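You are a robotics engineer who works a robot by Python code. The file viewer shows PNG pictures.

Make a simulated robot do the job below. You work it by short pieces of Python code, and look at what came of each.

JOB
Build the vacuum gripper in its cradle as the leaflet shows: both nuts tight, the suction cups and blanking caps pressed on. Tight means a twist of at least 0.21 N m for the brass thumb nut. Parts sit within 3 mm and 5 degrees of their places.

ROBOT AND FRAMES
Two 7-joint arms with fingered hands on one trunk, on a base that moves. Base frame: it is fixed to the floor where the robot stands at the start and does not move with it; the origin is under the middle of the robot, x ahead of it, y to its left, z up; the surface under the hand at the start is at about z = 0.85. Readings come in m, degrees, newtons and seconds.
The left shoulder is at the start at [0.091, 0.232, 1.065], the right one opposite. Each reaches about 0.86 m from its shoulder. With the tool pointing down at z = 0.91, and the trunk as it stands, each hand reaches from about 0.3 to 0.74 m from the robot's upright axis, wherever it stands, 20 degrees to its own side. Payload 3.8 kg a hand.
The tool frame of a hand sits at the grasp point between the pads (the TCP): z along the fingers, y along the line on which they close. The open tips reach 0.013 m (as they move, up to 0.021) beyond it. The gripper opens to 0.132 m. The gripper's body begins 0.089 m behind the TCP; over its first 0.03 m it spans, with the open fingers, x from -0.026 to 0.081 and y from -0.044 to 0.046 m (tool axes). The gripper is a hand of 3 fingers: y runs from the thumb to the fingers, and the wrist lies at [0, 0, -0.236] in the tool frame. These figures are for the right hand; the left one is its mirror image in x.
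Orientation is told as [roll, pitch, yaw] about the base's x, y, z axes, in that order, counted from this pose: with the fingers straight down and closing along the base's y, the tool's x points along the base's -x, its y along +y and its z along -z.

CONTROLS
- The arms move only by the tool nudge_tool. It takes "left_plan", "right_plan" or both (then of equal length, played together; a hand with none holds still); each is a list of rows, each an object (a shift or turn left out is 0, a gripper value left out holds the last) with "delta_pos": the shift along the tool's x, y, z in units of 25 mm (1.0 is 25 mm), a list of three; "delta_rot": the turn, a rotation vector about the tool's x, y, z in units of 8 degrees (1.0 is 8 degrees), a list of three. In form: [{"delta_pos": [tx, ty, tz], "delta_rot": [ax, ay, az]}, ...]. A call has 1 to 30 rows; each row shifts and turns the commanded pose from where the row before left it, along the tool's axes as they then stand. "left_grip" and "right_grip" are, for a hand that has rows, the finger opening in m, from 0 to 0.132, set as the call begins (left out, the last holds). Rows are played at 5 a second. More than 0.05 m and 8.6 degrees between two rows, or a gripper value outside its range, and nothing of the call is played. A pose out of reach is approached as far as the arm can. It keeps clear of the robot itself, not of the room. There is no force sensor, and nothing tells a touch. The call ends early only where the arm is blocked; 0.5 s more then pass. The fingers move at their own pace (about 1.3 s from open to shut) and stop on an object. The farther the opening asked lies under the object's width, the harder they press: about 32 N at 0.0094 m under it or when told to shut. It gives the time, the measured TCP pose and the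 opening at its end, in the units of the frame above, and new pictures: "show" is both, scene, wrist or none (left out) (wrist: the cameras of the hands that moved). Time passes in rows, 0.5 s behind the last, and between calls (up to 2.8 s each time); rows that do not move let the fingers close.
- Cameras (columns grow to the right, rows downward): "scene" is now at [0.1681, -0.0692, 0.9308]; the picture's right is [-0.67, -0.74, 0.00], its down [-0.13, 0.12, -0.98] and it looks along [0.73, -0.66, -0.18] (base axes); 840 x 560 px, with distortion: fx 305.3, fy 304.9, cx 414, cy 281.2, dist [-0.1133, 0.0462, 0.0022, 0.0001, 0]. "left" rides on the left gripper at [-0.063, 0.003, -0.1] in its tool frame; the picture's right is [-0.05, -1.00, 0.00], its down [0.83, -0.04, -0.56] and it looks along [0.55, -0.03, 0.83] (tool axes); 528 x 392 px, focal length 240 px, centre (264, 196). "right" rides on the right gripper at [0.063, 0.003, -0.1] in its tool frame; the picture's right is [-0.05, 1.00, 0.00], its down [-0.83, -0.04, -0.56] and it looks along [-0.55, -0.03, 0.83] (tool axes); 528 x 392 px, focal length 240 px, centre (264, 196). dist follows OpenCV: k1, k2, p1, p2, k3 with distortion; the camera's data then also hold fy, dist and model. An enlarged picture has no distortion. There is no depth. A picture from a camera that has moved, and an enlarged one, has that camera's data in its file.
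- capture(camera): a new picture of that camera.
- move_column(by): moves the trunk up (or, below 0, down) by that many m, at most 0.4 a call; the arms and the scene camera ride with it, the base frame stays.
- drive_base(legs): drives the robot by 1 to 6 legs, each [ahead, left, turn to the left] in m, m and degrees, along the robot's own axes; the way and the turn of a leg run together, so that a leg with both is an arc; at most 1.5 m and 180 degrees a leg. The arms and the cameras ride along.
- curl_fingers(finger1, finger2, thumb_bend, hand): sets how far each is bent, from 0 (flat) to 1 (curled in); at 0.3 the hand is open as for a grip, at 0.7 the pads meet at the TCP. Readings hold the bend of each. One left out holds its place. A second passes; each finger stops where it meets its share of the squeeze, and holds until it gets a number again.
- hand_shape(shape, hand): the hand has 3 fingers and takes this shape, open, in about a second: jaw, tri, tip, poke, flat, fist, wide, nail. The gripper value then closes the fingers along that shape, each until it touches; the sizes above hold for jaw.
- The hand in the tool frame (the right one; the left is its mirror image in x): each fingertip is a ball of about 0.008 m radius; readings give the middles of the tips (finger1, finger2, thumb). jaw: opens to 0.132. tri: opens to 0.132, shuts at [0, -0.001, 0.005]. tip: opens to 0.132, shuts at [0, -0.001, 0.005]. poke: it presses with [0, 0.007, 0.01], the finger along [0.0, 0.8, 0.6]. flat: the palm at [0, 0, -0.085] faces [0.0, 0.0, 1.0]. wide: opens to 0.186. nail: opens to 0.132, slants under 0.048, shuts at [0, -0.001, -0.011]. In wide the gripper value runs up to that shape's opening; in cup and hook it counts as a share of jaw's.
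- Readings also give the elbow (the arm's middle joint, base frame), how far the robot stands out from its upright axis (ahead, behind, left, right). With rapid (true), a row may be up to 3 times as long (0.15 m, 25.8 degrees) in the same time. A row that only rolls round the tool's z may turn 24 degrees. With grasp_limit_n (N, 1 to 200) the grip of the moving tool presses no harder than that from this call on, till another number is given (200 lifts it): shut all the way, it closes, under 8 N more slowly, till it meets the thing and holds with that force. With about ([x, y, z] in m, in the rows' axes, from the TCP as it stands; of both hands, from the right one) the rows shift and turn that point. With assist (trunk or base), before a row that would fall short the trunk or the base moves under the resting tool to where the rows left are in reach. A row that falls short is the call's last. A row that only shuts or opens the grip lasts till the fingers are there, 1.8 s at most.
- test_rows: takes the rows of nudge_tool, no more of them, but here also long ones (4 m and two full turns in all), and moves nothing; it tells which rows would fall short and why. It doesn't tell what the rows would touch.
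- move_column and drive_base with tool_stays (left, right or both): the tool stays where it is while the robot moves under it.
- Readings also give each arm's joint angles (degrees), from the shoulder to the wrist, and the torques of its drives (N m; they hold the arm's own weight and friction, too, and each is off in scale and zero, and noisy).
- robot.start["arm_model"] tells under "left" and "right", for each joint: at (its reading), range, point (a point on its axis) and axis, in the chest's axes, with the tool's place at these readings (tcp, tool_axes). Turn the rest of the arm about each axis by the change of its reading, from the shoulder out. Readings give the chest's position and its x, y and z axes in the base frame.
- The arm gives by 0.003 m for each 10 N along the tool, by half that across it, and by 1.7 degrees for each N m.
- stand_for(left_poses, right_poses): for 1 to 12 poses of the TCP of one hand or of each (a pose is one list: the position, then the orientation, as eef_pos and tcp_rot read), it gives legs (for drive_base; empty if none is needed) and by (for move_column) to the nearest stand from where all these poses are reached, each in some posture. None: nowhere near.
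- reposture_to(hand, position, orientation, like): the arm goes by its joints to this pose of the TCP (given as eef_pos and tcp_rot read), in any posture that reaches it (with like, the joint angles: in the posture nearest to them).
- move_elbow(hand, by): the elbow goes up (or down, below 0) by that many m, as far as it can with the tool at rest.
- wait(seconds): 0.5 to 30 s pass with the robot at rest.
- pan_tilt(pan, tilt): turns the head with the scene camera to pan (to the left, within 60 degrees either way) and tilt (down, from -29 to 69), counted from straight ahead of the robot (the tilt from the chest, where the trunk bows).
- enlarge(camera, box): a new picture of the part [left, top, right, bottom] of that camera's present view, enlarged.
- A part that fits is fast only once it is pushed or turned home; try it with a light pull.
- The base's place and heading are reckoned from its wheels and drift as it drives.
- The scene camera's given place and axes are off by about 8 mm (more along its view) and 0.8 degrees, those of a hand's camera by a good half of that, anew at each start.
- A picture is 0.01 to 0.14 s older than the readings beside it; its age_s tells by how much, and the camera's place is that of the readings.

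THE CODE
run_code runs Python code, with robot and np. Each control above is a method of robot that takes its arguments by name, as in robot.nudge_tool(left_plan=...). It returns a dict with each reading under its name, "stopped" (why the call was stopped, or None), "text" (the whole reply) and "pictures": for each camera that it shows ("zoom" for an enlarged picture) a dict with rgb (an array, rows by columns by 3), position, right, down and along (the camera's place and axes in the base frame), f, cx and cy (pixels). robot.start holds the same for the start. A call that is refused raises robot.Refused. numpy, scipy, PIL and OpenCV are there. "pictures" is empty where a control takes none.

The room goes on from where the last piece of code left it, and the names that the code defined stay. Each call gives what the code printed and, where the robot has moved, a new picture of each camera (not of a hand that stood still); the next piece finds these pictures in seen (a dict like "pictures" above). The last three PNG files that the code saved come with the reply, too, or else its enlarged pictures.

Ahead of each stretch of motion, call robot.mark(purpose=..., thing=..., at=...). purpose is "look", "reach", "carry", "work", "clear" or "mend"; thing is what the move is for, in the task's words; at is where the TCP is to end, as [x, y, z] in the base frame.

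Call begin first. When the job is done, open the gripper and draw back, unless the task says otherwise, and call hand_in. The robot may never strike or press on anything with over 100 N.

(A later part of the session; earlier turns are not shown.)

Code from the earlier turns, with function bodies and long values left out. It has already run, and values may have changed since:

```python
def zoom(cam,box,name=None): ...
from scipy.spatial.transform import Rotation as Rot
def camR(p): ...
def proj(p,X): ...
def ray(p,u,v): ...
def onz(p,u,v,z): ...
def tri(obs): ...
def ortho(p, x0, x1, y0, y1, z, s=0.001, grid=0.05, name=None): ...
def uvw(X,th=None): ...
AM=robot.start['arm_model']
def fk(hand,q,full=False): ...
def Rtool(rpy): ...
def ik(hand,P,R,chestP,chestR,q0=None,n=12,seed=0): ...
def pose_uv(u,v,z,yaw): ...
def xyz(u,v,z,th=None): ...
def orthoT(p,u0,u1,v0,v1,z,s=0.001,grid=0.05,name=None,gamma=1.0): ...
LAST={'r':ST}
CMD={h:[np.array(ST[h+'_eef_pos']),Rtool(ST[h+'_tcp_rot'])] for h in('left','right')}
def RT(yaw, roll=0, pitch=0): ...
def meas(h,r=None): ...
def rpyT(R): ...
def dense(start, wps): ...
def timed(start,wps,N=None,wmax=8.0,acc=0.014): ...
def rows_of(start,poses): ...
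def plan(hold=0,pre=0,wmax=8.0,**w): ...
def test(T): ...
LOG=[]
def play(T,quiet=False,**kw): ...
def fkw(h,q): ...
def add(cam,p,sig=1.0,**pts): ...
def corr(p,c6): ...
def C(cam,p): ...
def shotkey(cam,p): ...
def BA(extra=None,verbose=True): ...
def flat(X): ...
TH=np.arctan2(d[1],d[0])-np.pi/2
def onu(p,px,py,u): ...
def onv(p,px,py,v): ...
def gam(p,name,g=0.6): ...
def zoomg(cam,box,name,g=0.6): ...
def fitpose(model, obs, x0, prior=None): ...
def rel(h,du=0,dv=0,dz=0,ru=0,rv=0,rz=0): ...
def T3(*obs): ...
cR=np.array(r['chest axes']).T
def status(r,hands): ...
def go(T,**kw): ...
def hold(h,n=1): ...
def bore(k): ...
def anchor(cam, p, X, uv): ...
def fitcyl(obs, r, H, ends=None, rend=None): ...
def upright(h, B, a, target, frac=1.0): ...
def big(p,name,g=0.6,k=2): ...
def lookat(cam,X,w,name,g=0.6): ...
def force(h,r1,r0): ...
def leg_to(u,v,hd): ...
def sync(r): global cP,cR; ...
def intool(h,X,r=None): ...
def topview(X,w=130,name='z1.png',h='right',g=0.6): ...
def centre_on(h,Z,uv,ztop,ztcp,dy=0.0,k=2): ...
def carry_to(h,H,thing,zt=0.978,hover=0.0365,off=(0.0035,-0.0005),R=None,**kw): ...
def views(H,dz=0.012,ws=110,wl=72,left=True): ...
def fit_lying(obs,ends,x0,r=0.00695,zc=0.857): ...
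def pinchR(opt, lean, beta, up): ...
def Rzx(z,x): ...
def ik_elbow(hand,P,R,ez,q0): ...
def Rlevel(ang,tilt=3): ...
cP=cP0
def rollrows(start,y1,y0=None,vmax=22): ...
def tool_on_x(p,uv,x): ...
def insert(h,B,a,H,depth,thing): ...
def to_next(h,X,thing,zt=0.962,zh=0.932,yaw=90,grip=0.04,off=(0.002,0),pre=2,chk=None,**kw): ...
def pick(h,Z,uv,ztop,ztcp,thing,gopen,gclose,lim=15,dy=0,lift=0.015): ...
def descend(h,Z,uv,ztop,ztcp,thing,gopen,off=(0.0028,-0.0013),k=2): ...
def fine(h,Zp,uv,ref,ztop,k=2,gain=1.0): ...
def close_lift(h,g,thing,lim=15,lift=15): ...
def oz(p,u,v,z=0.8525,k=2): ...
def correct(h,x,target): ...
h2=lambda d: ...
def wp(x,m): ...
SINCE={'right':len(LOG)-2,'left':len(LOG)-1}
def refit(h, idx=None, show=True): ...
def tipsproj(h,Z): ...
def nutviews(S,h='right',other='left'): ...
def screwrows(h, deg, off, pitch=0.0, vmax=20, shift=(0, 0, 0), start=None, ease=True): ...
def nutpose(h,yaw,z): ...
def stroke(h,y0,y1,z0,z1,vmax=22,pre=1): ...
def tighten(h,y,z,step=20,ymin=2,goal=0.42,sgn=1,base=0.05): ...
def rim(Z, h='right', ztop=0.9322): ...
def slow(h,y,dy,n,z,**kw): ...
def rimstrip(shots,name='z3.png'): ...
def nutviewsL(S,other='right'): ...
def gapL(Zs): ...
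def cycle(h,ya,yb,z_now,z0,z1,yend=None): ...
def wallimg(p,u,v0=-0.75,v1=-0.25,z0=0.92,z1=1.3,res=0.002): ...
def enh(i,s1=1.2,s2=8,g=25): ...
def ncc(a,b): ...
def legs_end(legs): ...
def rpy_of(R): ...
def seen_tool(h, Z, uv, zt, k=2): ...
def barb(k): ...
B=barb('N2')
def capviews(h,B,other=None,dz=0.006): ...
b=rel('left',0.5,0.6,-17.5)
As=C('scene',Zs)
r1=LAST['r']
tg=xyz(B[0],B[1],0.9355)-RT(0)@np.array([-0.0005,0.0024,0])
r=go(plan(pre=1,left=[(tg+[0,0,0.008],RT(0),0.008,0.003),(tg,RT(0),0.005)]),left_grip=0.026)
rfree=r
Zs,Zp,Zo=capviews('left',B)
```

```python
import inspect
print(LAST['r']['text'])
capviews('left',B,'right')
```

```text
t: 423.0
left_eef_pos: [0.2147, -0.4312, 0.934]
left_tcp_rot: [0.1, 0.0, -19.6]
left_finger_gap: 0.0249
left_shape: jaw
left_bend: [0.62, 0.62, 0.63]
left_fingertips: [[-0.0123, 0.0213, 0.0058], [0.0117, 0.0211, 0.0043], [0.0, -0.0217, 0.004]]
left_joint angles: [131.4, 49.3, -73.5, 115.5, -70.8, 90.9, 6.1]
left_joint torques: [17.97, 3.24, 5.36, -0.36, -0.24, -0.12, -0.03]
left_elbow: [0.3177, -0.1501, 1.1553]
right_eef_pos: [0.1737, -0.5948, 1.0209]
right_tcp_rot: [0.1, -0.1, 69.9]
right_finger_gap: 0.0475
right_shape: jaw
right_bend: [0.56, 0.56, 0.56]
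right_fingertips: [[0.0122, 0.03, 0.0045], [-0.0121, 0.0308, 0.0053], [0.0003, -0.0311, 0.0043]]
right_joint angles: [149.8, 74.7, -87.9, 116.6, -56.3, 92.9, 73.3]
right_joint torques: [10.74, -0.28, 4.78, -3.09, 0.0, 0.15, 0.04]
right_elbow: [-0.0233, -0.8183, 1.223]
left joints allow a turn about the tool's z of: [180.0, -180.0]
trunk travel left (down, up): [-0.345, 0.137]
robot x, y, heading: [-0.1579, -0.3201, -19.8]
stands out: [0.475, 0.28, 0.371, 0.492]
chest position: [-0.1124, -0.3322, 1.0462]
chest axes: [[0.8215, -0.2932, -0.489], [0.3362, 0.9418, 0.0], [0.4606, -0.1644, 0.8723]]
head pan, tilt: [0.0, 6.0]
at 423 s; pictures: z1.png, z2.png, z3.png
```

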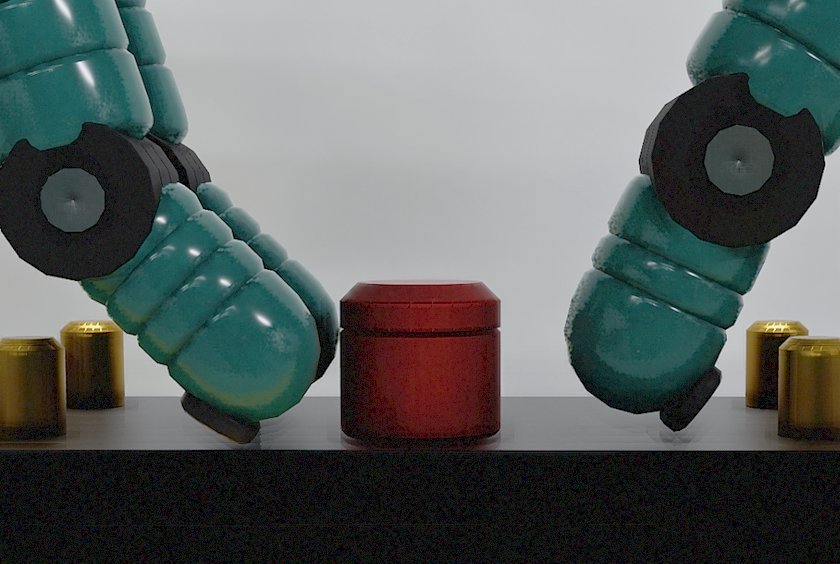

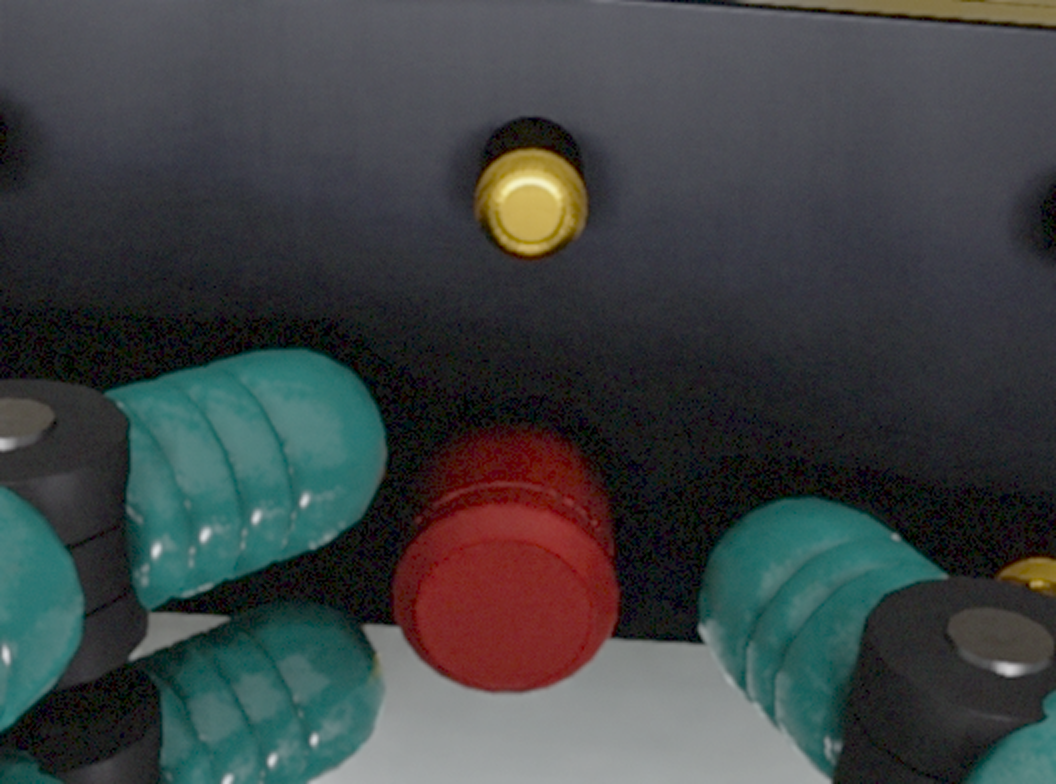

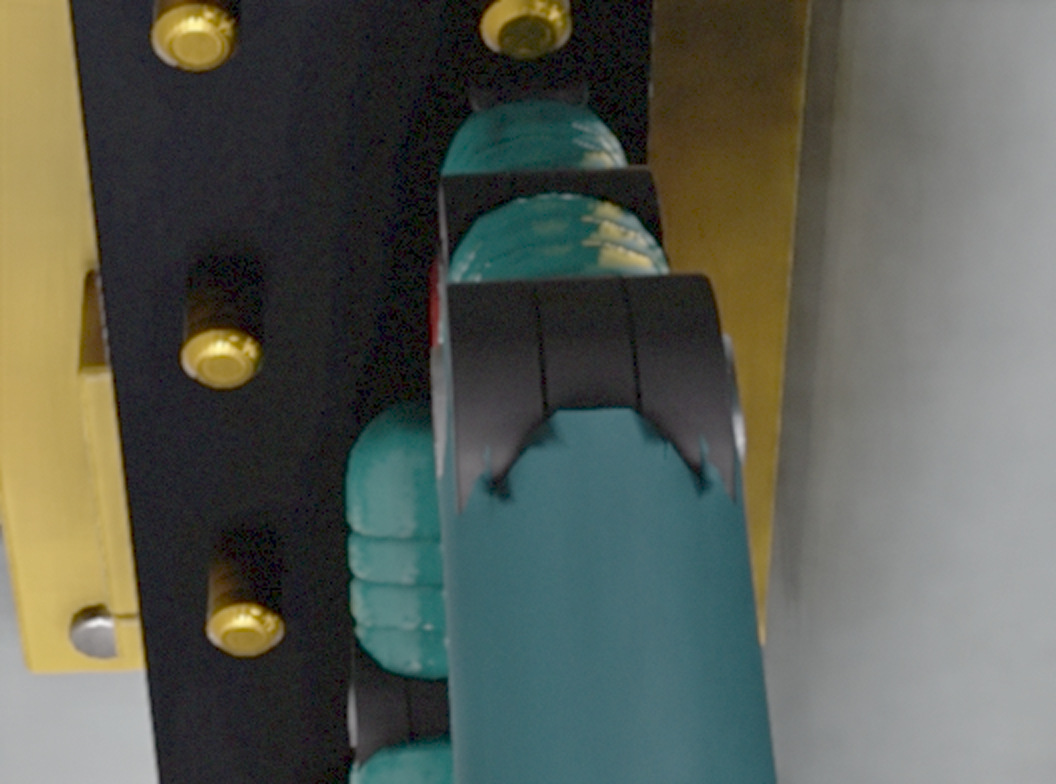

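```python
robot.mark(purpose='work',thing='light pull on the first blanking cap',at=(CMD['left'][0]+[0,0,0.003]).tolist())
r0=LAST['r']
r1=go(hold('left',3),left_grip=0.007,grasp_limit_n=6)
Z0=lookat('scene',B+[0,0,0.006],140,'z1.png',0.45)
r2=go({'left':[rel('left',dz=1.2),rel('left',dz=2.5)]})
print(force('left',r2,r1),force('left',r2,r0))
Z1=lookat('scene',B+[0,0,0.006],140,'z2.png',0.45)
```

```text
left t 424.5 uvz [ 0.3482 -0.3328  0.9339] rpy [0.1 0.  0.2] | meas-cmd mm [-0.1  0.7 -1.6] deg [-0.1  0.  -0.2] gap 0.0107
   q [131.4, 49.4, -73.5, 115.5, -70.8, 90.9, 6.1] tq [18.94, 2.65, 5.67, -0.21, -0.08, -0.36, -0.05] 
   tips [[-0.0122, 0.0129, 0.0058], [0.012, 0.0132, 0.0038], [0.0001, -0.0146, 0.0045]] bend [0.67, 0.67, 0.67]
left t 425.4 uvz [ 0.3472 -0.3325  0.9348] rpy [0.1 0.  0.2] | meas-cmd mm [-1.1  1.  -3.2] deg [-0.1  0.  -0.2] gap 0.0095
   q [131.4, 49.4, -73.4, 115.4, -70.6, 91.0, 6.0] tq [19.41, 3.73, 6.18, -0.41, -0.12, -0.19, -0.11] 
   tips [[-0.0122, 0.0129, 0.0058], [0.012, 0.0132, 0.0038], [0.0001, -0.0146, 0.0045]] bend [0.67, 0.67, 0.67]
[0.3 0.8 2.2] [-0.5 -0.1  3.2]
at 425 s; pictures: scene, left, z1.png, z2.png
```

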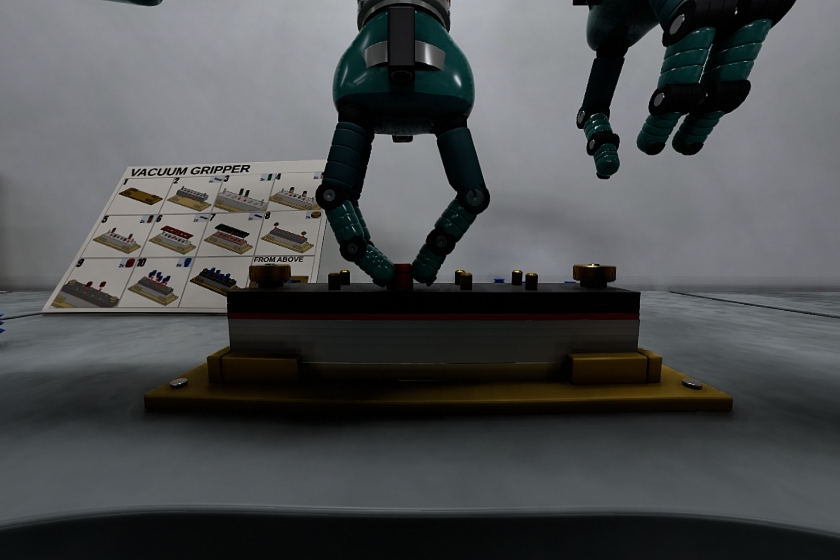

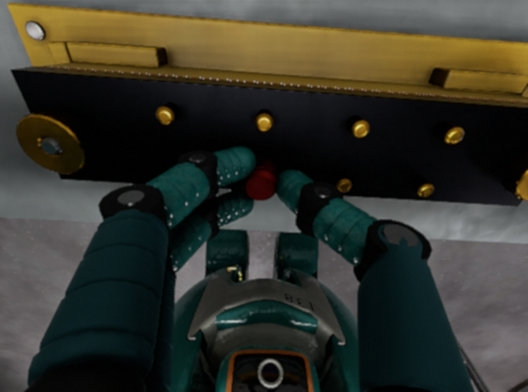

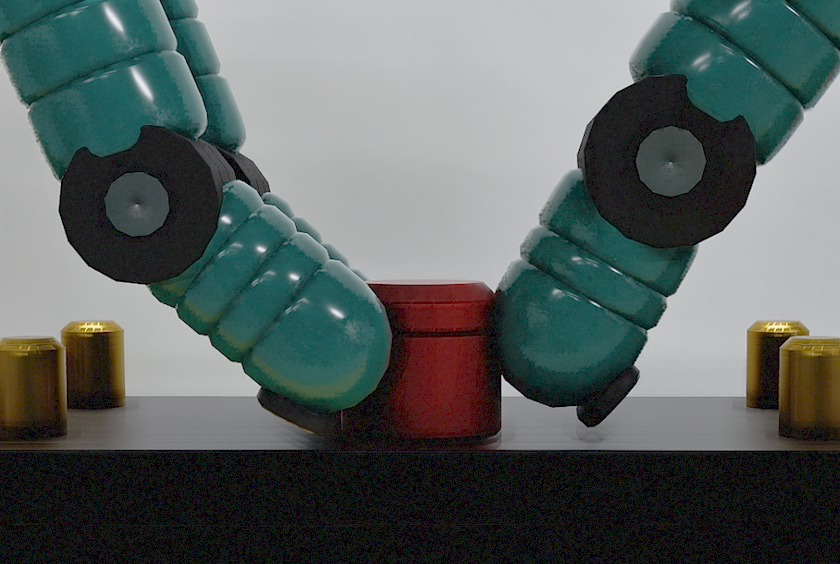

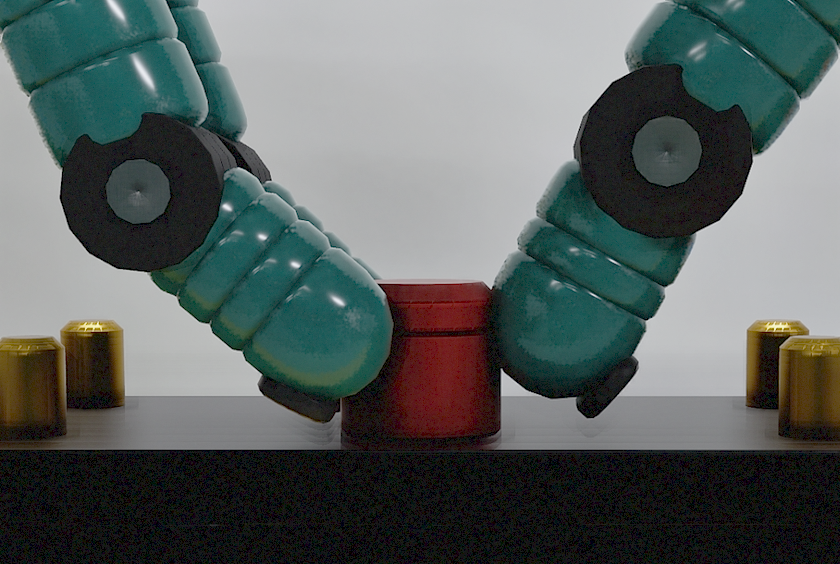

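```python
PL=xyz(0.364,-0.20,1.03)
robot.mark(purpose='clear',thing='first blanking cap',at=PL.tolist())
P,R=CMD['left']
T=plan(left=[(P+[0,0,0.05],R,0.12,0.03),(PL,RT(80),0.2,0)],pre=2)
print(len(T['left']))
r=go(T,left_grip=0.026,grasp_limit_n=200)
lookat('scene',B+[0,0,0.006],140,'z1.png',0.45)
```

```text
16
left t 429.7 uvz [ 0.362  -0.1992  1.0271] rpy [-0.  -0.2 80.2] | meas-cmd mm [-2.   0.8 -2.9] deg [-0.  -0.2 -0.2] gap 0.0258
   q [143.5, 74.4, -77.6, 116.0, -57.3, 98.2, 65.8] tq [14.96, 0.05, 4.16, -1.72, -0.12, 0.04, -0.03] 
   tips [[-0.0114, 0.0224, 0.0046], [0.012, 0.0203, 0.006], [0.0005, -0.0222, 0.0047]] bend [0.62, 0.62, 0.62]
at 430 s; pictures: scene, left, z1.png
```

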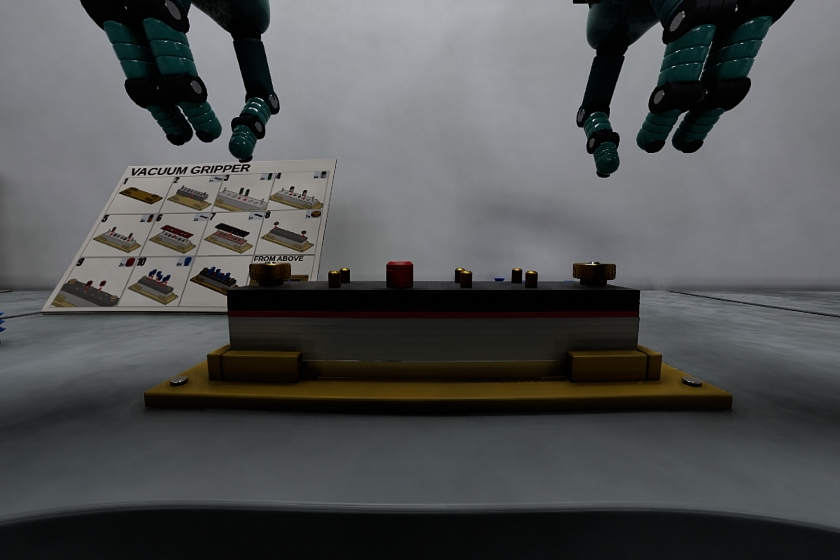

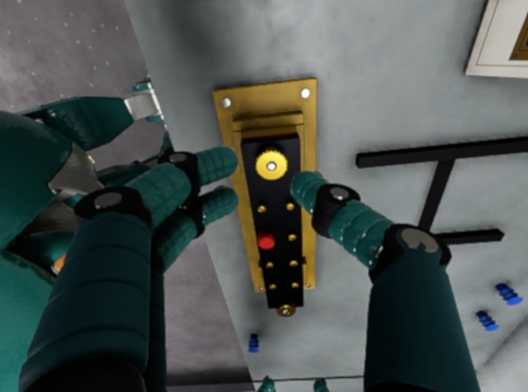

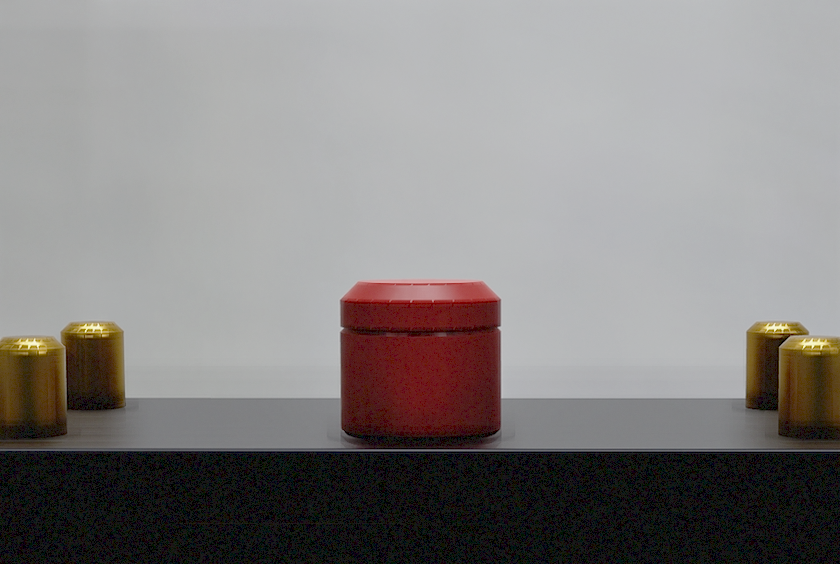

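```python
s=robot.start
print(s['chest position'],s['chest axes'],s['trunk travel left (down, up)'],s['stands out'])
seenz=set()
for r_,c_ in LOG:
    k=round(r_['chest position'][2],2)
    if k not in seenz:
        seenz.add(k); print(r_['t'],r_['chest position'],np.degrees(np.arccos(r_['chest axes'][2][2])).round(1),r_['trunk travel left (down, up)'])
print(AM['right']['range']); print(np.round(AM['right']['point'],3))
capF=xyz(0.815,-0.019,0.866)
def pose6(P,R): return list(np.round(P,4))+list(np.round(rpy_of(R),1))
print(pose6(capF,RT(90)))
for poses in ([pose6(capF,RT(90)),pose6(capF+[0,0,0.30],RT(90))],[pose6(capF,RT(90))]):
    o=robot.stand_for(right_poses=poses); print(o['text'])
    if o.get('legs') is not None: print(legs_end(o['legs']))
```

```text
[0.0467, -0.0005, 1.0489] [[0.874, 0.0, -0.4859], [0.0, 1.0, 0.0], [0.4859, 0.0, 0.874]] [-0.35, 0.132] [0.527, 0.28, 0.324, 0.525]
11.5 [-0.0866, -0.3977, 1.0499] 29.0 [-0.35, 0.132]
320.2 [-0.1125, -0.3335, 1.0438] 29.5 [-0.349, 0.132]
[[-66.0, 170.0], [-23.0, 147.0], [-147.0, 147.0], [2.0, 144.0], [-164.0, 164.0], [-115.0, 115.0], [-172.0, 172.0]]
[[ 0.02  -0.174  0.   ]
 [ 0.039 -0.239  0.012]
 [-0.018 -0.304  0.057]
 [-0.136 -0.449  0.186]
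 [-0.091 -0.438  0.274]
 [ 0.034 -0.378  0.422]
 [ 0.06  -0.378  0.374]]
[np.float64(0.7605), np.float64(-0.2938), np.float64(0.866), np.float64(0.0), np.float64(0.0), np.float64(70.2)]
legs: [[0.15, 0.225, 0.0], [0.0, 0.0, 60.0]]
by: 0.1
(array([ 0.11, -0.13]), np.float64(60.0))
legs: [[0.15, 0.225, 0.0], [0.0, 0.0, 60.0]]
by: 0.1
(array([ 0.11, -0.13]), np.float64(60.0))
at 430 s; pictures: scene
```

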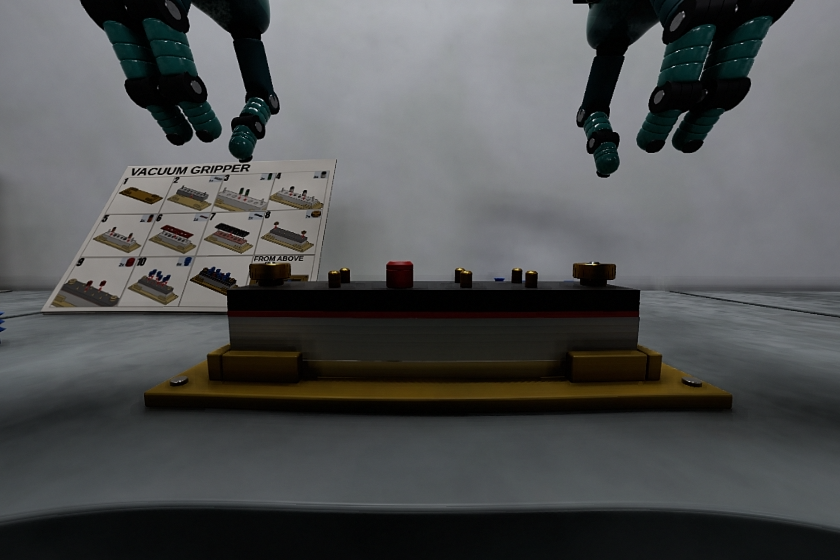

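```python
robot.mark(purpose='reach',thing='second blanking cap (behind the leaflet)',at=capF.tolist())
r=robot.move_column(by=0.1); sync(r); print(r['text'])
for h in('left','right'): print(h,uvw(meas(h)[0]),uvw(fkw(h,np.array(r[h+'_joint angles']))[2][1]))
```

```text
robot [-0.0402 -0.3547  0.    ] -0.014452830656821902 chest [-0.1466, -0.3206, 1.1509] [0.475, 0.28, 0.482, 0.484]
t: 431.5
left_eef_pos: [0.2748, -0.3101, 1.1247]
left_tcp_rot: [0.2, 0.0, 60.5]
left_finger_gap: 0.0258
left_shape: jaw
left_bend: [0.62, 0.62, 0.62]
left_fingertips: [[-0.0114, 0.0224, 0.0046], [0.012, 0.0203, 0.006], [0.0005, -0.0222, 0.0047]]
left_joint angles: [111.0, 64.2, -56.5, 108.8, -66.6, 107.9, 65.5]
left_joint torques: [18.32, 3.76, 5.43, -0.27, -0.1, 0.01, -0.01]
left_elbow: [0.2718, -0.0308, 1.2612]
right_eef_pos: [0.1739, -0.5948, 1.1164]
right_tcp_rot: [0.5, 0.0, 70.1]
right_finger_gap: 0.0475
right_shape: jaw
right_bend: [0.56, 0.56, 0.56]
right_fingertips: [[0.0122, 0.03, 0.0045], [-0.0121, 0.0308, 0.0053], [0.0003, -0.0311, 0.0043]]
right_joint angles: [112.4, 65.5, -60.6, 109.7, -66.3, 104.6, 74.7]
right_joint torques: [13.48, 3.71, 5.75, -1.81, 0.06, 0.19, 0.08]
right_elbow: [-0.0102, -0.8105, 1.266]
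trunk travel left (down, up): [-0.445, 0.037]
robot x, y, heading: [-0.1579, -0.3201, -19.8]
stands out: [0.475, 0.28, 0.482, 0.484]
chest position: [-0.1466, -0.3206, 1.1509]
chest axes: [[0.9053, -0.3231, -0.2757], [0.3362, 0.9418, 0.0], [0.2597, -0.0927, 0.9612]]
head pan, tilt: [0.0, 6.0]
left [ 0.3635 -0.1988  1.1247] [ 0.0148 -0.1165  1.1656]
right [ 0.365  -0.5008  1.1164] [ 0.0159 -0.5858  1.166 ]
at 432 s; pictures: scene, right, left
```

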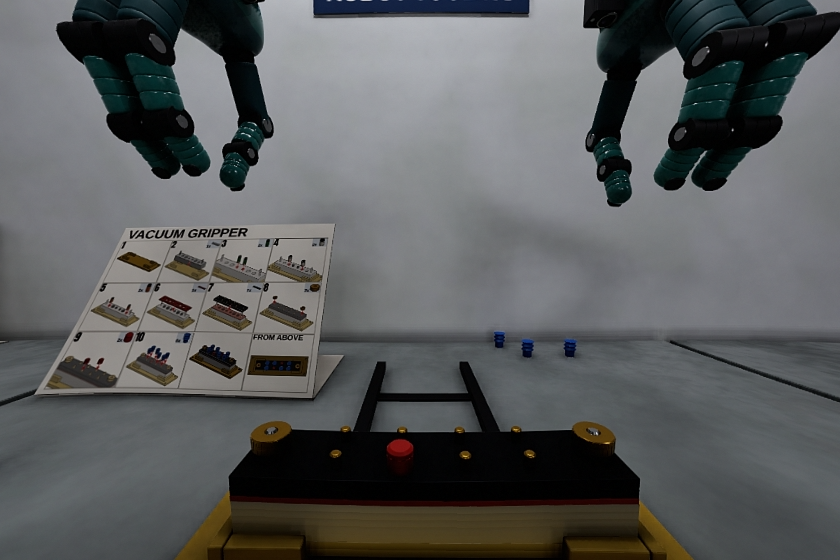

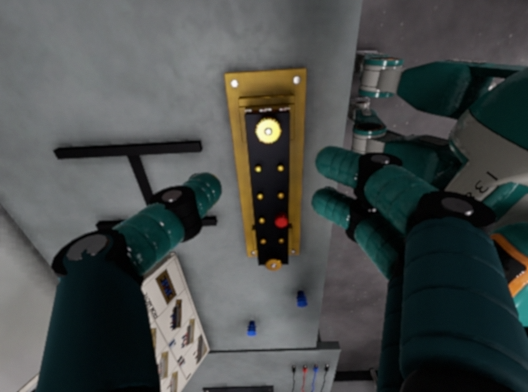

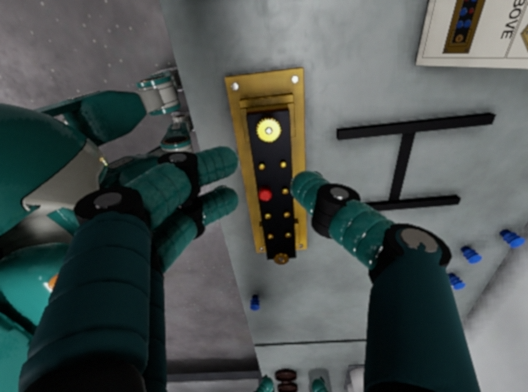

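```python
Zc=zoom('scene',[470,305,610,398]); gam(Zc,'z1.png',0.6)
Zl=zoom('scene',[140,315,330,410]); gam(Zl,'z2.png',0.6)
Zl2=zoom('scene',[20,200,360,426]); gam(Zl2,'z3.png',0.6)
```

```text
at 432 s; pictures: z1.png, z2.png, z3.png
```

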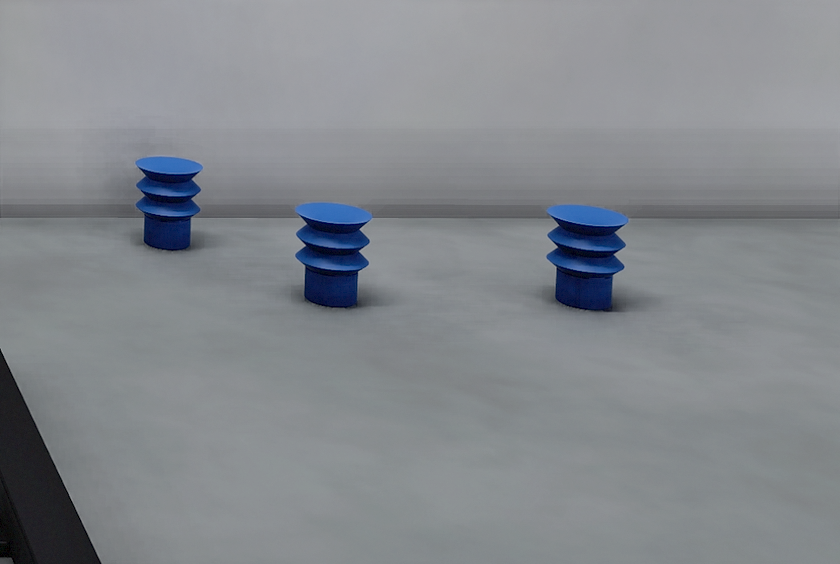

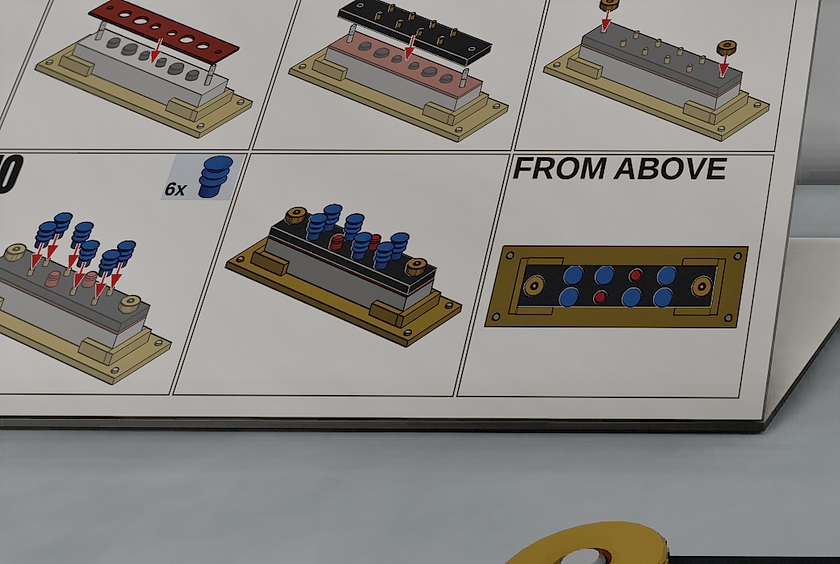

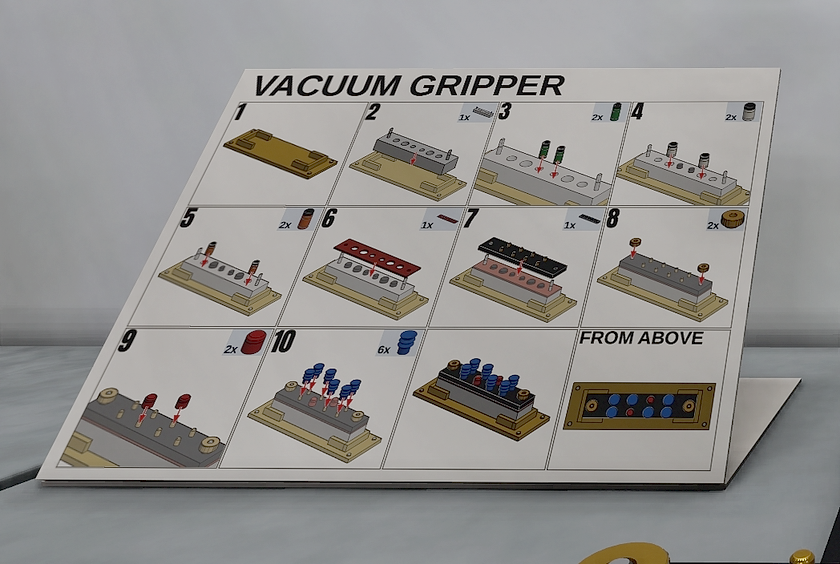

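```python
pc=C('scene',Zc)
for nm,(bx,by),(tx,ty),w in [('a',(167,244),(169,164),67),('b',(331,300),(334,213),77),('c',(584,303),(588,216),82)]:
    Xb=onz(pc,bx,by,0.8495); Xt=onz(pc,tx,ty,0.8495+0.033)
    print(nm,uvw(Xb),uvw(Xt),'width',w/pc['f']*np.dot(Xb-pc['position'],pc['along']))
print('rear edge',uvw(onz(pc,450,218,0.8495)))
pl=C('scene',Zl2)
print('leaflet bottom right',uvw(onz(pl,726,488,0.8495)),'bottom left',uvw(onz(pl,37,486,0.8495)),'base rear right',uvw(onz(pl,802,381,0.8495)))
print('top right',onv(pl,780,68,-0.191),'top left',onv(pl,245,69,0.231))
# chest pose relative to the robot
r=LAST['r']; x,y,h0=r['robot x, y, heading']; Q0=Rot.from_euler('z',h0,degrees=True).as_matrix()
cPr=Q0.T@(cP-[x,y,0]); cRr=Q0.T@cR
def chest_at(u,v,hd):
    Q=Rot.from_euler('z',np.radians(hd)+TH).as_matrix(); return Q@cPr+xyz(u,v,0),Q@cRr
def segdist(a,b,c,d):
    s=np.linspace(0,1,60)[:,None]; A=a+(b-a)*s; e=d-c; t=np.clip((A-c)@e/(e@e),0,1)[:,None]; return np.linalg.norm(A-(c+t*e),axis=1).min()
E0,E1=xyz(0.722,-0.191,1.117),xyz(0.722,0.231,1.117)
sv=(cP.copy(),cR.copy())
for st in [(0.11,-0.13,60),(0.11,-0.05,60),(0.11,-0.20,60),(0.11,0.0,45),(0.11,-0.1,45),(0.13,-0.13,75)]:
    cP,cR=chest_at(*st); print(st,'shoulder',uvw(fkw('right',np.zeros(7))[2][1]))
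    for ez in (1.2,1.25,1.28,1.30,1.32):
        best=None
        for q0 in ([112,65,-60,110,-66,104,74],[100,90,-90,70,-30,90,74],[60,90,-60,70,-66,90,100]):
            e,q=ik_elbow('right',capF,RT(90),ez,np.array(q0,float))
            if best is None or e<best[0]-1e-3: best=(e,q)
        e,q=best; pts=fkw('right',q)[2]
        print('   ez',ez,'err %.2f'%e,q.round(0),'elbow',uvw(pts[3]).round(3),'p4',uvw(pts[4]).round(3),'wrist',uvw(pts[5]).round(3),'clear %.3f'%segdist(pts[4],pts[5],E0,E1))
cP,cR=sv
```

```text
a [ 0.8236 -0.5282  0.8495] [ 0.8215 -0.5276  0.8825] width 0.02659281613252347
b [ 0.7593 -0.5694  0.8495] [ 0.756  -0.5681  0.8825] width 0.02766430627270907
c [ 0.7563 -0.6584  0.8495] [ 0.7524 -0.6563  0.8825] width 0.029289314547329443
rear edge [ 0.8583 -0.6554  0.8495]
leaflet bottom right [ 0.573  -0.193   0.8495] bottom left [0.5743 0.23   0.8495] base rear right [ 0.7618 -0.1945  0.8495]
top right [ 0.7299 -0.191   1.1153] top left [0.7263 0.231  1.1153]
(0.11, -0.13, 60) shoulder [ 0.3327 -0.2232  1.1454]
   ez 1.2 err 0.00 [ 77.  95. -81.  81. -75.  69.  62.] elbow [ 0.656 -0.253  1.2  ] p4 [ 0.725 -0.186  1.173] wrist [ 0.815 -0.019  1.102] clear 0.046
   ez 1.25 err 0.00 [ 115.   91. -133.   80.  -61.   58.   56.] elbow [ 0.65 -0.22  1.25] p4 [ 0.72  -0.161  1.211] wrist [ 0.815 -0.019  1.102] clear 0.061
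   ez 1.28 err 0.14 [ 124.   88. -147.   80.  -53.   53.   53.] elbow [ 0.646 -0.203  1.267] p4 [ 0.717 -0.148  1.224] wrist [ 0.815 -0.019  1.102] clear 0.063
   ez 1.3 err 0.33 [ 124.   88. -147.   80.  -53.   53.   53.] elbow [ 0.646 -0.203  1.267] p4 [ 0.717 -0.148  1.224] wrist [ 0.815 -0.019  1.102] clear 0.063
   ez 1.32 err 0.53 [ 124.   88. -147.   80.  -53.   53.   53.] elbow [ 0.646 -0.203  1.267] p4 [ 0.717 -0.148  1.224] wrist [ 0.815 -0.019  1.102] clear 0.063
(0.11, -0.05, 60) shoulder [ 0.3327 -0.1432  1.1454]
   ez 1.2 err 0.00 [ 27. 102. -32.  86. -76.  69.  57.] elbow [ 0.638 -0.239  1.2  ] p4 [ 0.712 -0.178  1.173] wrist [ 0.815 -0.019  1.102] clear 0.041
   ez 1.25 err 0.00 [ 123.  104. -140.   86.  -67.   58.   53.] elbow [ 0.637 -0.208  1.25 ] p4 [ 0.711 -0.156  1.209] wrist [ 0.815 -0.019  1.102] clear 0.057
   ez 1.28 err 0.25 [ 128.  103. -147.   86.  -65.   57.   52.] elbow [ 0.637 -0.204  1.255] p4 [ 0.711 -0.153  1.213] wrist [ 0.815 -0.019  1.102] clear 0.058
   ez 1.3 err 0.45 [ 128.  103. -147.   86.  -65.   57.   52.] elbow [ 0.637 -0.204  1.255] p4 [ 0.711 -0.153  1.213] wrist [ 0.815 -0.019  1.102] clear 0.058
   ez 1.32 err 0.65 [ 128.  103. -147.   86.  -65.   57.   52.] elbow [ 0.637 -0.204  1.255] p4 [ 0.711 -0.152  1.213] wrist [ 0.815 -0.019  1.102] clear 0.058
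(0.11, -0.2, 60) shoulder [ 0.3327 -0.2932  1.1454]
   ez 1.2 err 0.00 [ 92.  84. -96.  71. -71.  69.  63.] elbow [ 0.661 -0.256  1.2  ] p4 [ 0.728 -0.187  1.175] wrist [ 0.815 -0.019  1.102] clear 0.048
   ez 1.25 err 0.00 [ 116.   78. -137.   70.  -50.   57.   55.] elbow [ 0.647 -0.217  1.25 ] p4 [ 0.717 -0.157  1.214] wrist [ 0.815 -0.019  1.102] clear 0.060
   ez 1.28 err 0.19 [ 120.   75. -147.   70.  -42.   54.   51.] elbow [ 0.641 -0.203  1.261] p4 [ 0.713 -0.146  1.223] wrist [ 0.815 -0.019  1.102] clear 0.061
   ez 1.3 err 0.39 [ 120.   75. -147.   70.  -42.   54.   51.] elbow [ 0.641 -0.203  1.262] p4 [ 0.713 -0.146  1.223] wrist [ 0.815 -0.019  1.102] clear 0.061
   ez 1.32 err 0.58 [ 120.   75. -147.   70.  -42.   54.   51.] elbow [ 0.641 -0.203  1.262] p4 [ 0.712 -0.146  1.223] wrist [ 0.815 -0.019  1.103] clear 0.061
(0.11, 0.0, 45) shoulder [ 0.301  -0.1477  1.1454]
   ez 1.2 err 0.00 [ 87.  89. -89.  79. -75.  69.  52.] elbow [ 0.62  -0.224  1.2  ] p4 [ 0.699 -0.169  1.173] wrist [ 0.815 -0.019  1.102] clear 0.036
   ez 1.25 err 0.00 [ 115.   85. -131.   79.  -60.   57.   47.] elbow [ 0.619 -0.19   1.25 ] p4 [ 0.698 -0.143  1.211] wrist [ 0.815 -0.019  1.102] clear 0.053
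   ez 1.28 err 0.09 [ 123.   80. -147.   78.  -49.   52.   42.] elbow [ 0.616 -0.166  1.271] p4 [ 0.696 -0.125  1.227] wrist [ 0.815 -0.019  1.102] clear 0.057
   ez 1.3 err 0.29 [ 123.   80. -147.   78.  -49.   52.   42.] elbow [ 0.616 -0.166  1.271] p4 [ 0.696 -0.125  1.227] wrist [ 0.815 -0.019  1.102] clear 0.057
   ez 1.32 err 0.49 [ 123.   80. -147.   78.  -49.   52.   42.] elbow [ 0.616 -0.166  1.271] p4 [ 0.696 -0.125  1.227] wrist [ 0.815 -0.019  1.103] clear 0.057
(0.11, -0.1, 45) shoulder [ 0.301  -0.2477  1.1454]
   ez 1.2 err 0.00 [  98.   74. -101.   69.  -71.   69.   56.] elbow [ 0.635 -0.237  1.2  ] p4 [ 0.71  -0.176  1.175] wrist [ 0.815 -0.019  1.102] clear 0.041
   ez 1.25 err 0.00 [ 116.   68. -136.   68.  -47.   56.   48.] elbow [ 0.625 -0.196  1.25 ] p4 [ 0.701 -0.144  1.214] wrist [ 0.815 -0.019  1.102] clear 0.055
   ez 1.28 err 0.17 [ 121.   64. -147.   68.  -37.   53.   43.] elbow [ 0.618 -0.177  1.263] p4 [ 0.697 -0.129  1.224] wrist [ 0.815 -0.019  1.102] clear 0.057
   ez 1.3 err 0.37 [ 121.   64. -147.   68.  -37.   53.   43.] elbow [ 0.618 -0.178  1.263] p4 [ 0.697 -0.129  1.225] wrist [ 0.815 -0.019  1.103] clear 0.057
   ez 1.32 err 0.57 [ 121.   64. -147.   68.  -37.   53.   43.] elbow [ 0.618 -0.178  1.263] p4 [ 0.697 -0.129  1.225] wrist [ 0.815 -0.019  1.103] clear 0.057
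(0.13, -0.13, 75) shoulder [ 0.3693 -0.1623  1.1454]
   ez 1.2 err 0.00 [ 136.  127. -142.   93.  -84.   70.   64.] elbow [ 0.664 -0.258  1.2  ] p4 [ 0.731 -0.19   1.171] wrist [ 0.815 -0.019  1.102] clear 0.047
   ez 1.25 err 0.00 [  93.  119. -112.   95.  -70.   58.   61.] elbow [ 0.665 -0.232  1.25 ] p4 [ 0.732 -0.17   1.208] wrist [ 0.815 -0.019  1.102] clear 0.064
   ez 1.28 err 0.00 [ 37. 120. -65.  95. -57.  50.  56.] elbow [ 0.661 -0.204  1.28 ] p4 [ 0.728 -0.148  1.232] wrist [ 0.815 -0.019  1.102] clear 0.069
   ez 1.3 err 0.00 [  6. 124. -43.  93. -44.  44.  49.] elbow [ 0.654 -0.175  1.3  ] p4 [ 0.723 -0.126  1.247] wrist [ 0.815 -0.019  1.102] clear 0.070
   ez 1.32 err 0.00 [-17. 133. -33.  92. -20.  38.  33.] elbow [ 0.638 -0.122  1.32 ] p4 [ 0.711 -0.087  1.262] wrist [ 0.815 -0.019  1.102] clear 0.070
at 432 s; pictures: none, as the robot has not moved
```

```python
for (u,v,z,yw) in [(0.815,-0.019,0.866,90),(0.85,-0.019,0.866,90),(0.88,-0.019,0.866,90),(0.92,-0.019,0.866,90),(0.96,-0.019,0.866,90),(0.88,-0.3,0.866,90),(0.92,-0.3,0.866,90),(0.96,-0.3,0.866,90),(1.0,-0.3,0.866,90)]:
    try:
        o=robot.stand_for(right_poses=[[float(a) for a in pose6(xyz(u,v,z),RT(yw))]])
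        print((u,v),o['text'].replace('\n',' | '), legs_end(o['legs']) if o.get('legs') else None)
    except Exception as e: print((u,v),e)
```

```text
(0.815, -0.019) legs: [[0.15, 0.225, 0.0], [0.0, 0.0, 60.0]] | by: 0.0 (array([ 0.11, -0.13]), np.float64(60.0))
(0.85, -0.019) legs: [[0.15, 0.225, 0.0], [0.0, 0.0, 60.0]] | by: 0.0 (array([ 0.11, -0.13]), np.float64(60.0))
(0.88, -0.019) legs: [[0.15, 0.225, 0.0], [0.0, 0.0, 60.0]] | by: 0.0 (array([ 0.11, -0.13]), np.float64(60.0))
(0.92, -0.019) legs: None | by: None None
(0.96, -0.019) legs: None | by: None None
(0.88, -0.3) legs: [[0.15, 0.075, 0.0], [0.0, 0.0, 60.0]] | by: 0.0 (array([ 0.11, -0.28]), np.float64(60.0))
(0.92, -0.3) legs: [[0.15, 0.075, 0.0], [0.0, 0.0, 60.0]] | by: 0.0 (array([ 0.11, -0.28]), np.float64(60.0))
(0.96, -0.3) legs: None | by: None None
(1.0, -0.3) legs: None | by: None None
at 432 s; pictures: scene
```

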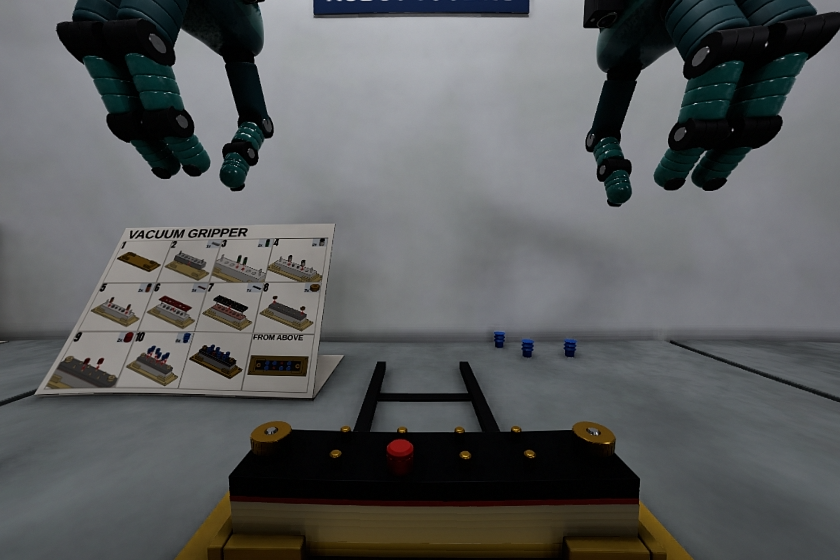

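```python
Zr=zoom('right',[300,0,528,300]); gam(Zr,'z1.png',0.6)
Zq=zoom('left',[0,20,228,320]); gam(Zq,'z2.png',0.6)
print(Zr['rgb'].shape,Zq['rgb'].shape, uvw(seen['scene']['position']),uvw(seen['scene']['along']))
```

```text
(392, 528, 3) (392, 528, 3) [ 0.1679 -0.3507  1.056 ] [ 0.9945  0.003  -0.105 ]
at 432 s; pictures: z1.png, z2.png
```

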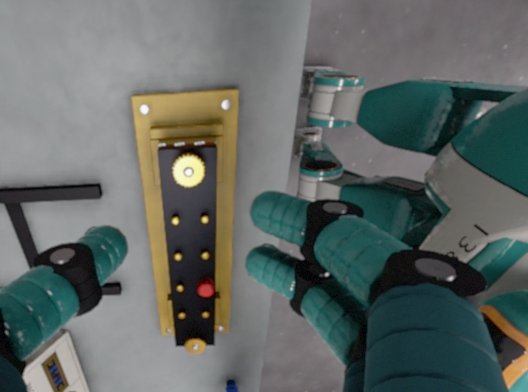

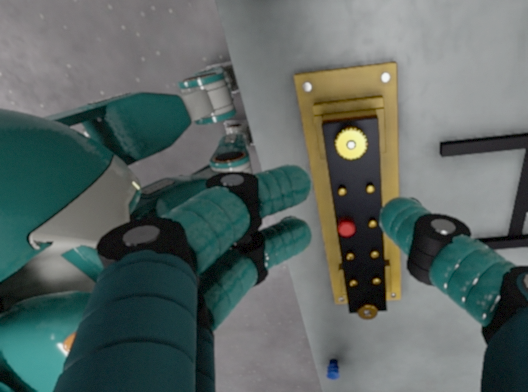

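```python
def p6(u,v,z,yw): return [float(a) for a in pose6(xyz(u,v,z),RT(yw))]
for u in (0.6,0.66,0.72,0.78,0.84):
    o=robot.stand_for(right_poses=[p6(u,-0.58,0.9,90)],left_poses=[p6(u,-0.12,0.9,90)])
    print(u,o['text'].replace('\n',' | '), legs_end(o['legs']) if o.get('legs') else None)
for u in (0.72,0.78,0.84):
    o=robot.stand_for(right_poses=[p6(u,-0.40,0.9,90)],left_poses=[p6(u-0.23,0.05,0.9,90)])
    print(u,o['text'].replace('\n',' | '), legs_end(o['legs']) if o.get('legs') else None)
L=leg_to(0.11,-0.13,60); print(L,[legs_end([np.array(L)*f]) for f in (.25,.5,.75,1)])
```

```text
0.6 legs: [[0.075, 0.0, 0.0]] | by: -0.1 (array([ 0.035, -0.355]), np.float64(-0.0))
0.66 legs: [[0.15, 0.0, 0.0]] | by: 0.0 (array([ 0.11 , -0.355]), np.float64(-0.0))
0.72 legs: [[0.15, 0.0, 0.0]] | by: 0.0 (array([ 0.11 , -0.355]), np.float64(-0.0))
0.78 legs: None | by: None None
0.84 legs: None | by: None None
0.72 legs: [[0.15, 0.075, 0.0], [0.0, 0.0, 15.0]] | by: 0.0 (array([ 0.11, -0.28]), np.float64(15.0))
0.78 legs: [[0.15, 0.15, 0.0], [0.0, 0.0, 30.0]] | by: 0.0 (array([ 0.11 , -0.205]), np.float64(30.0))
0.84 legs: [[0.15, 0.15, 0.0], [0.0, 0.0, 30.0]] | by: 0.0 (array([ 0.11 , -0.205]), np.float64(30.0))
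[0.2538562745714586, 0.1251147411275342, 60.014452830656815] [(array([ 0.018, -0.315]), np.float64(15.0)), (array([ 0.065, -0.262]), np.float64(30.0)), (array([ 0.096, -0.199]), np.float64(45.0)), (array([ 0.11, -0.13]), np.float64(60.0))]
at 432 s; pictures: scene
```

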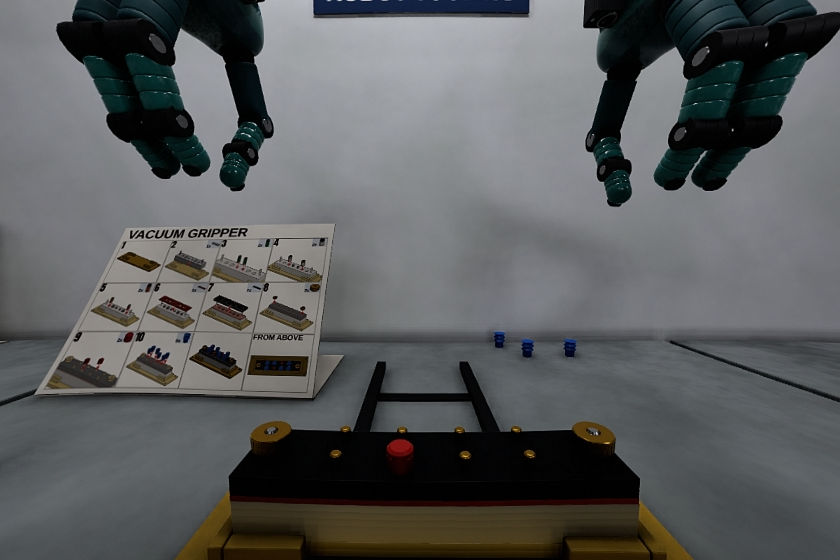

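```python
robot.mark(purpose='reach',thing='second blanking cap (behind the leaflet)',at=capF.tolist())
r=robot.drive_base(legs=[L]); print(r['stopped']); sync(r); status(r,['left','right'])
SINCE['left']=SINCE['right']=len(LOG)
```

```text
None
robot [ 0.1118 -0.1275  0.    ] 59.285547169343175 chest [0.0695, -0.1505, 1.1511] [0.475, 0.28, 0.483, 0.484]
left t 434.9 uvz [0.1878 0.2968 1.1289] rpy [  0.   -0.2 139.3] | meas-cmd mm [0. 0. 0.] deg [0. 0. 0.] gap 0.0258
   q [111.4, 64.4, -56.3, 108.9, -66.4, 108.0, 65.7] tq [17.63, 2.75, 4.97, -0.51, -0.12, 0.04, -0.1] 
   tips [[-0.0114, 0.0224, 0.0046], [0.012, 0.0203, 0.006], [0.0005, -0.0222, 0.0047]] bend [0.62, 0.62, 0.62]
right t 434.9 uvz [0.447  0.1439 1.1176] rpy [  0.1  -0.1 149. ] | meas-cmd mm [0. 0. 0.] deg [0. 0. 0.] gap 0.0475
   q [112.8, 65.7, -60.4, 109.8, -66.1, 104.7, 74.8] tq [12.92, 3.4, 5.29, -2.02, 0.03, 0.2, 0.05] 
   tips [[0.0122, 0.03, 0.0045], [-0.0121, 0.0308, 0.0053], [0.0003, -0.0311, 0.0043]] bend [0.56, 0.56, 0.56]
at 435 s; pictures: scene, right, left
```

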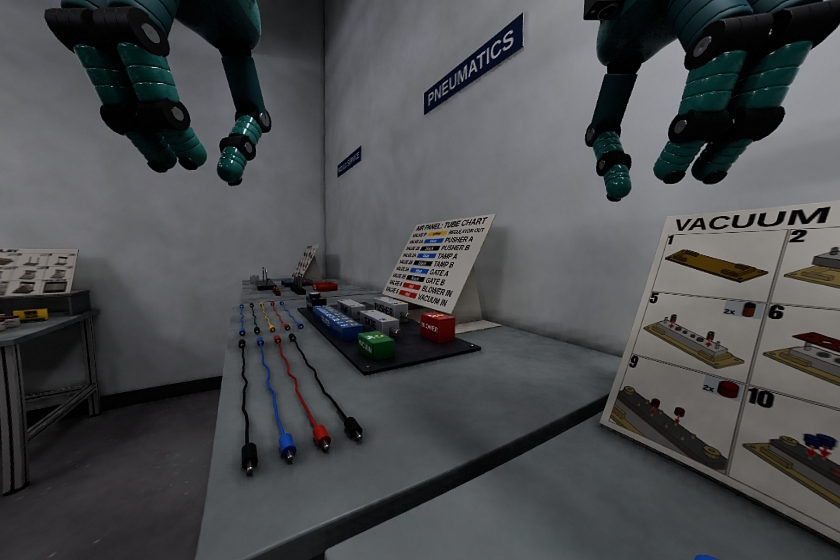

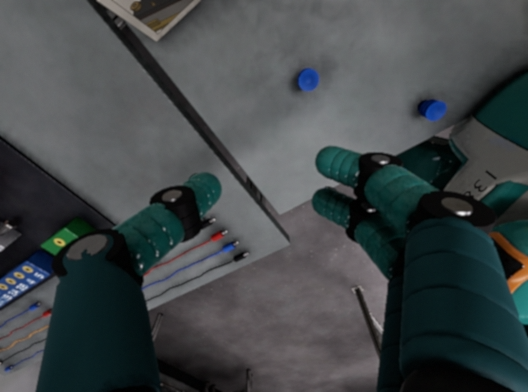

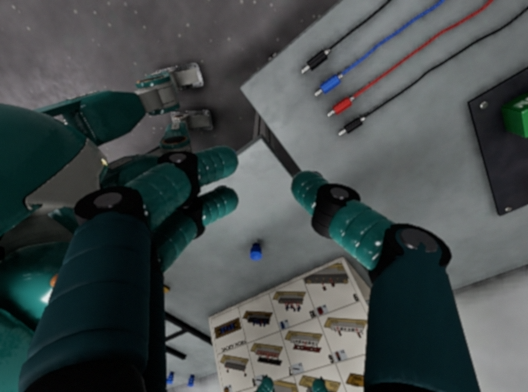

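```python
robot.mark(purpose='look',thing='leaflet edge in front of the second blanking cap',at=CMD['right'][0].tolist())
r=robot.pan_tilt(pan=-45,tilt=0); LAST['r']=r; print(r['head pan, tilt'],r['stopped'])
p=r['pictures']['scene']; print(uvw(p['position']),uvw(p['along']))
pr=C('right',seen['right']); print('cups',uvw(onz(pr,308,79,0.8825)),uvw(onz(pr,436,110,0.8825)),'leaflet corner',uvw(onz(pr,157,40,0.852)))
```

```text
[-45.0, 0.1] None
[ 0.262  -0.0119  1.0662] [ 0.9694  0.2454 -0.0014]
cups [0.4327 0.0899 0.8825] [ 0.303  -0.0349  0.8825] leaflet corner [0.5745 0.2265 0.852 ]
at 436 s; pictures: scene
```

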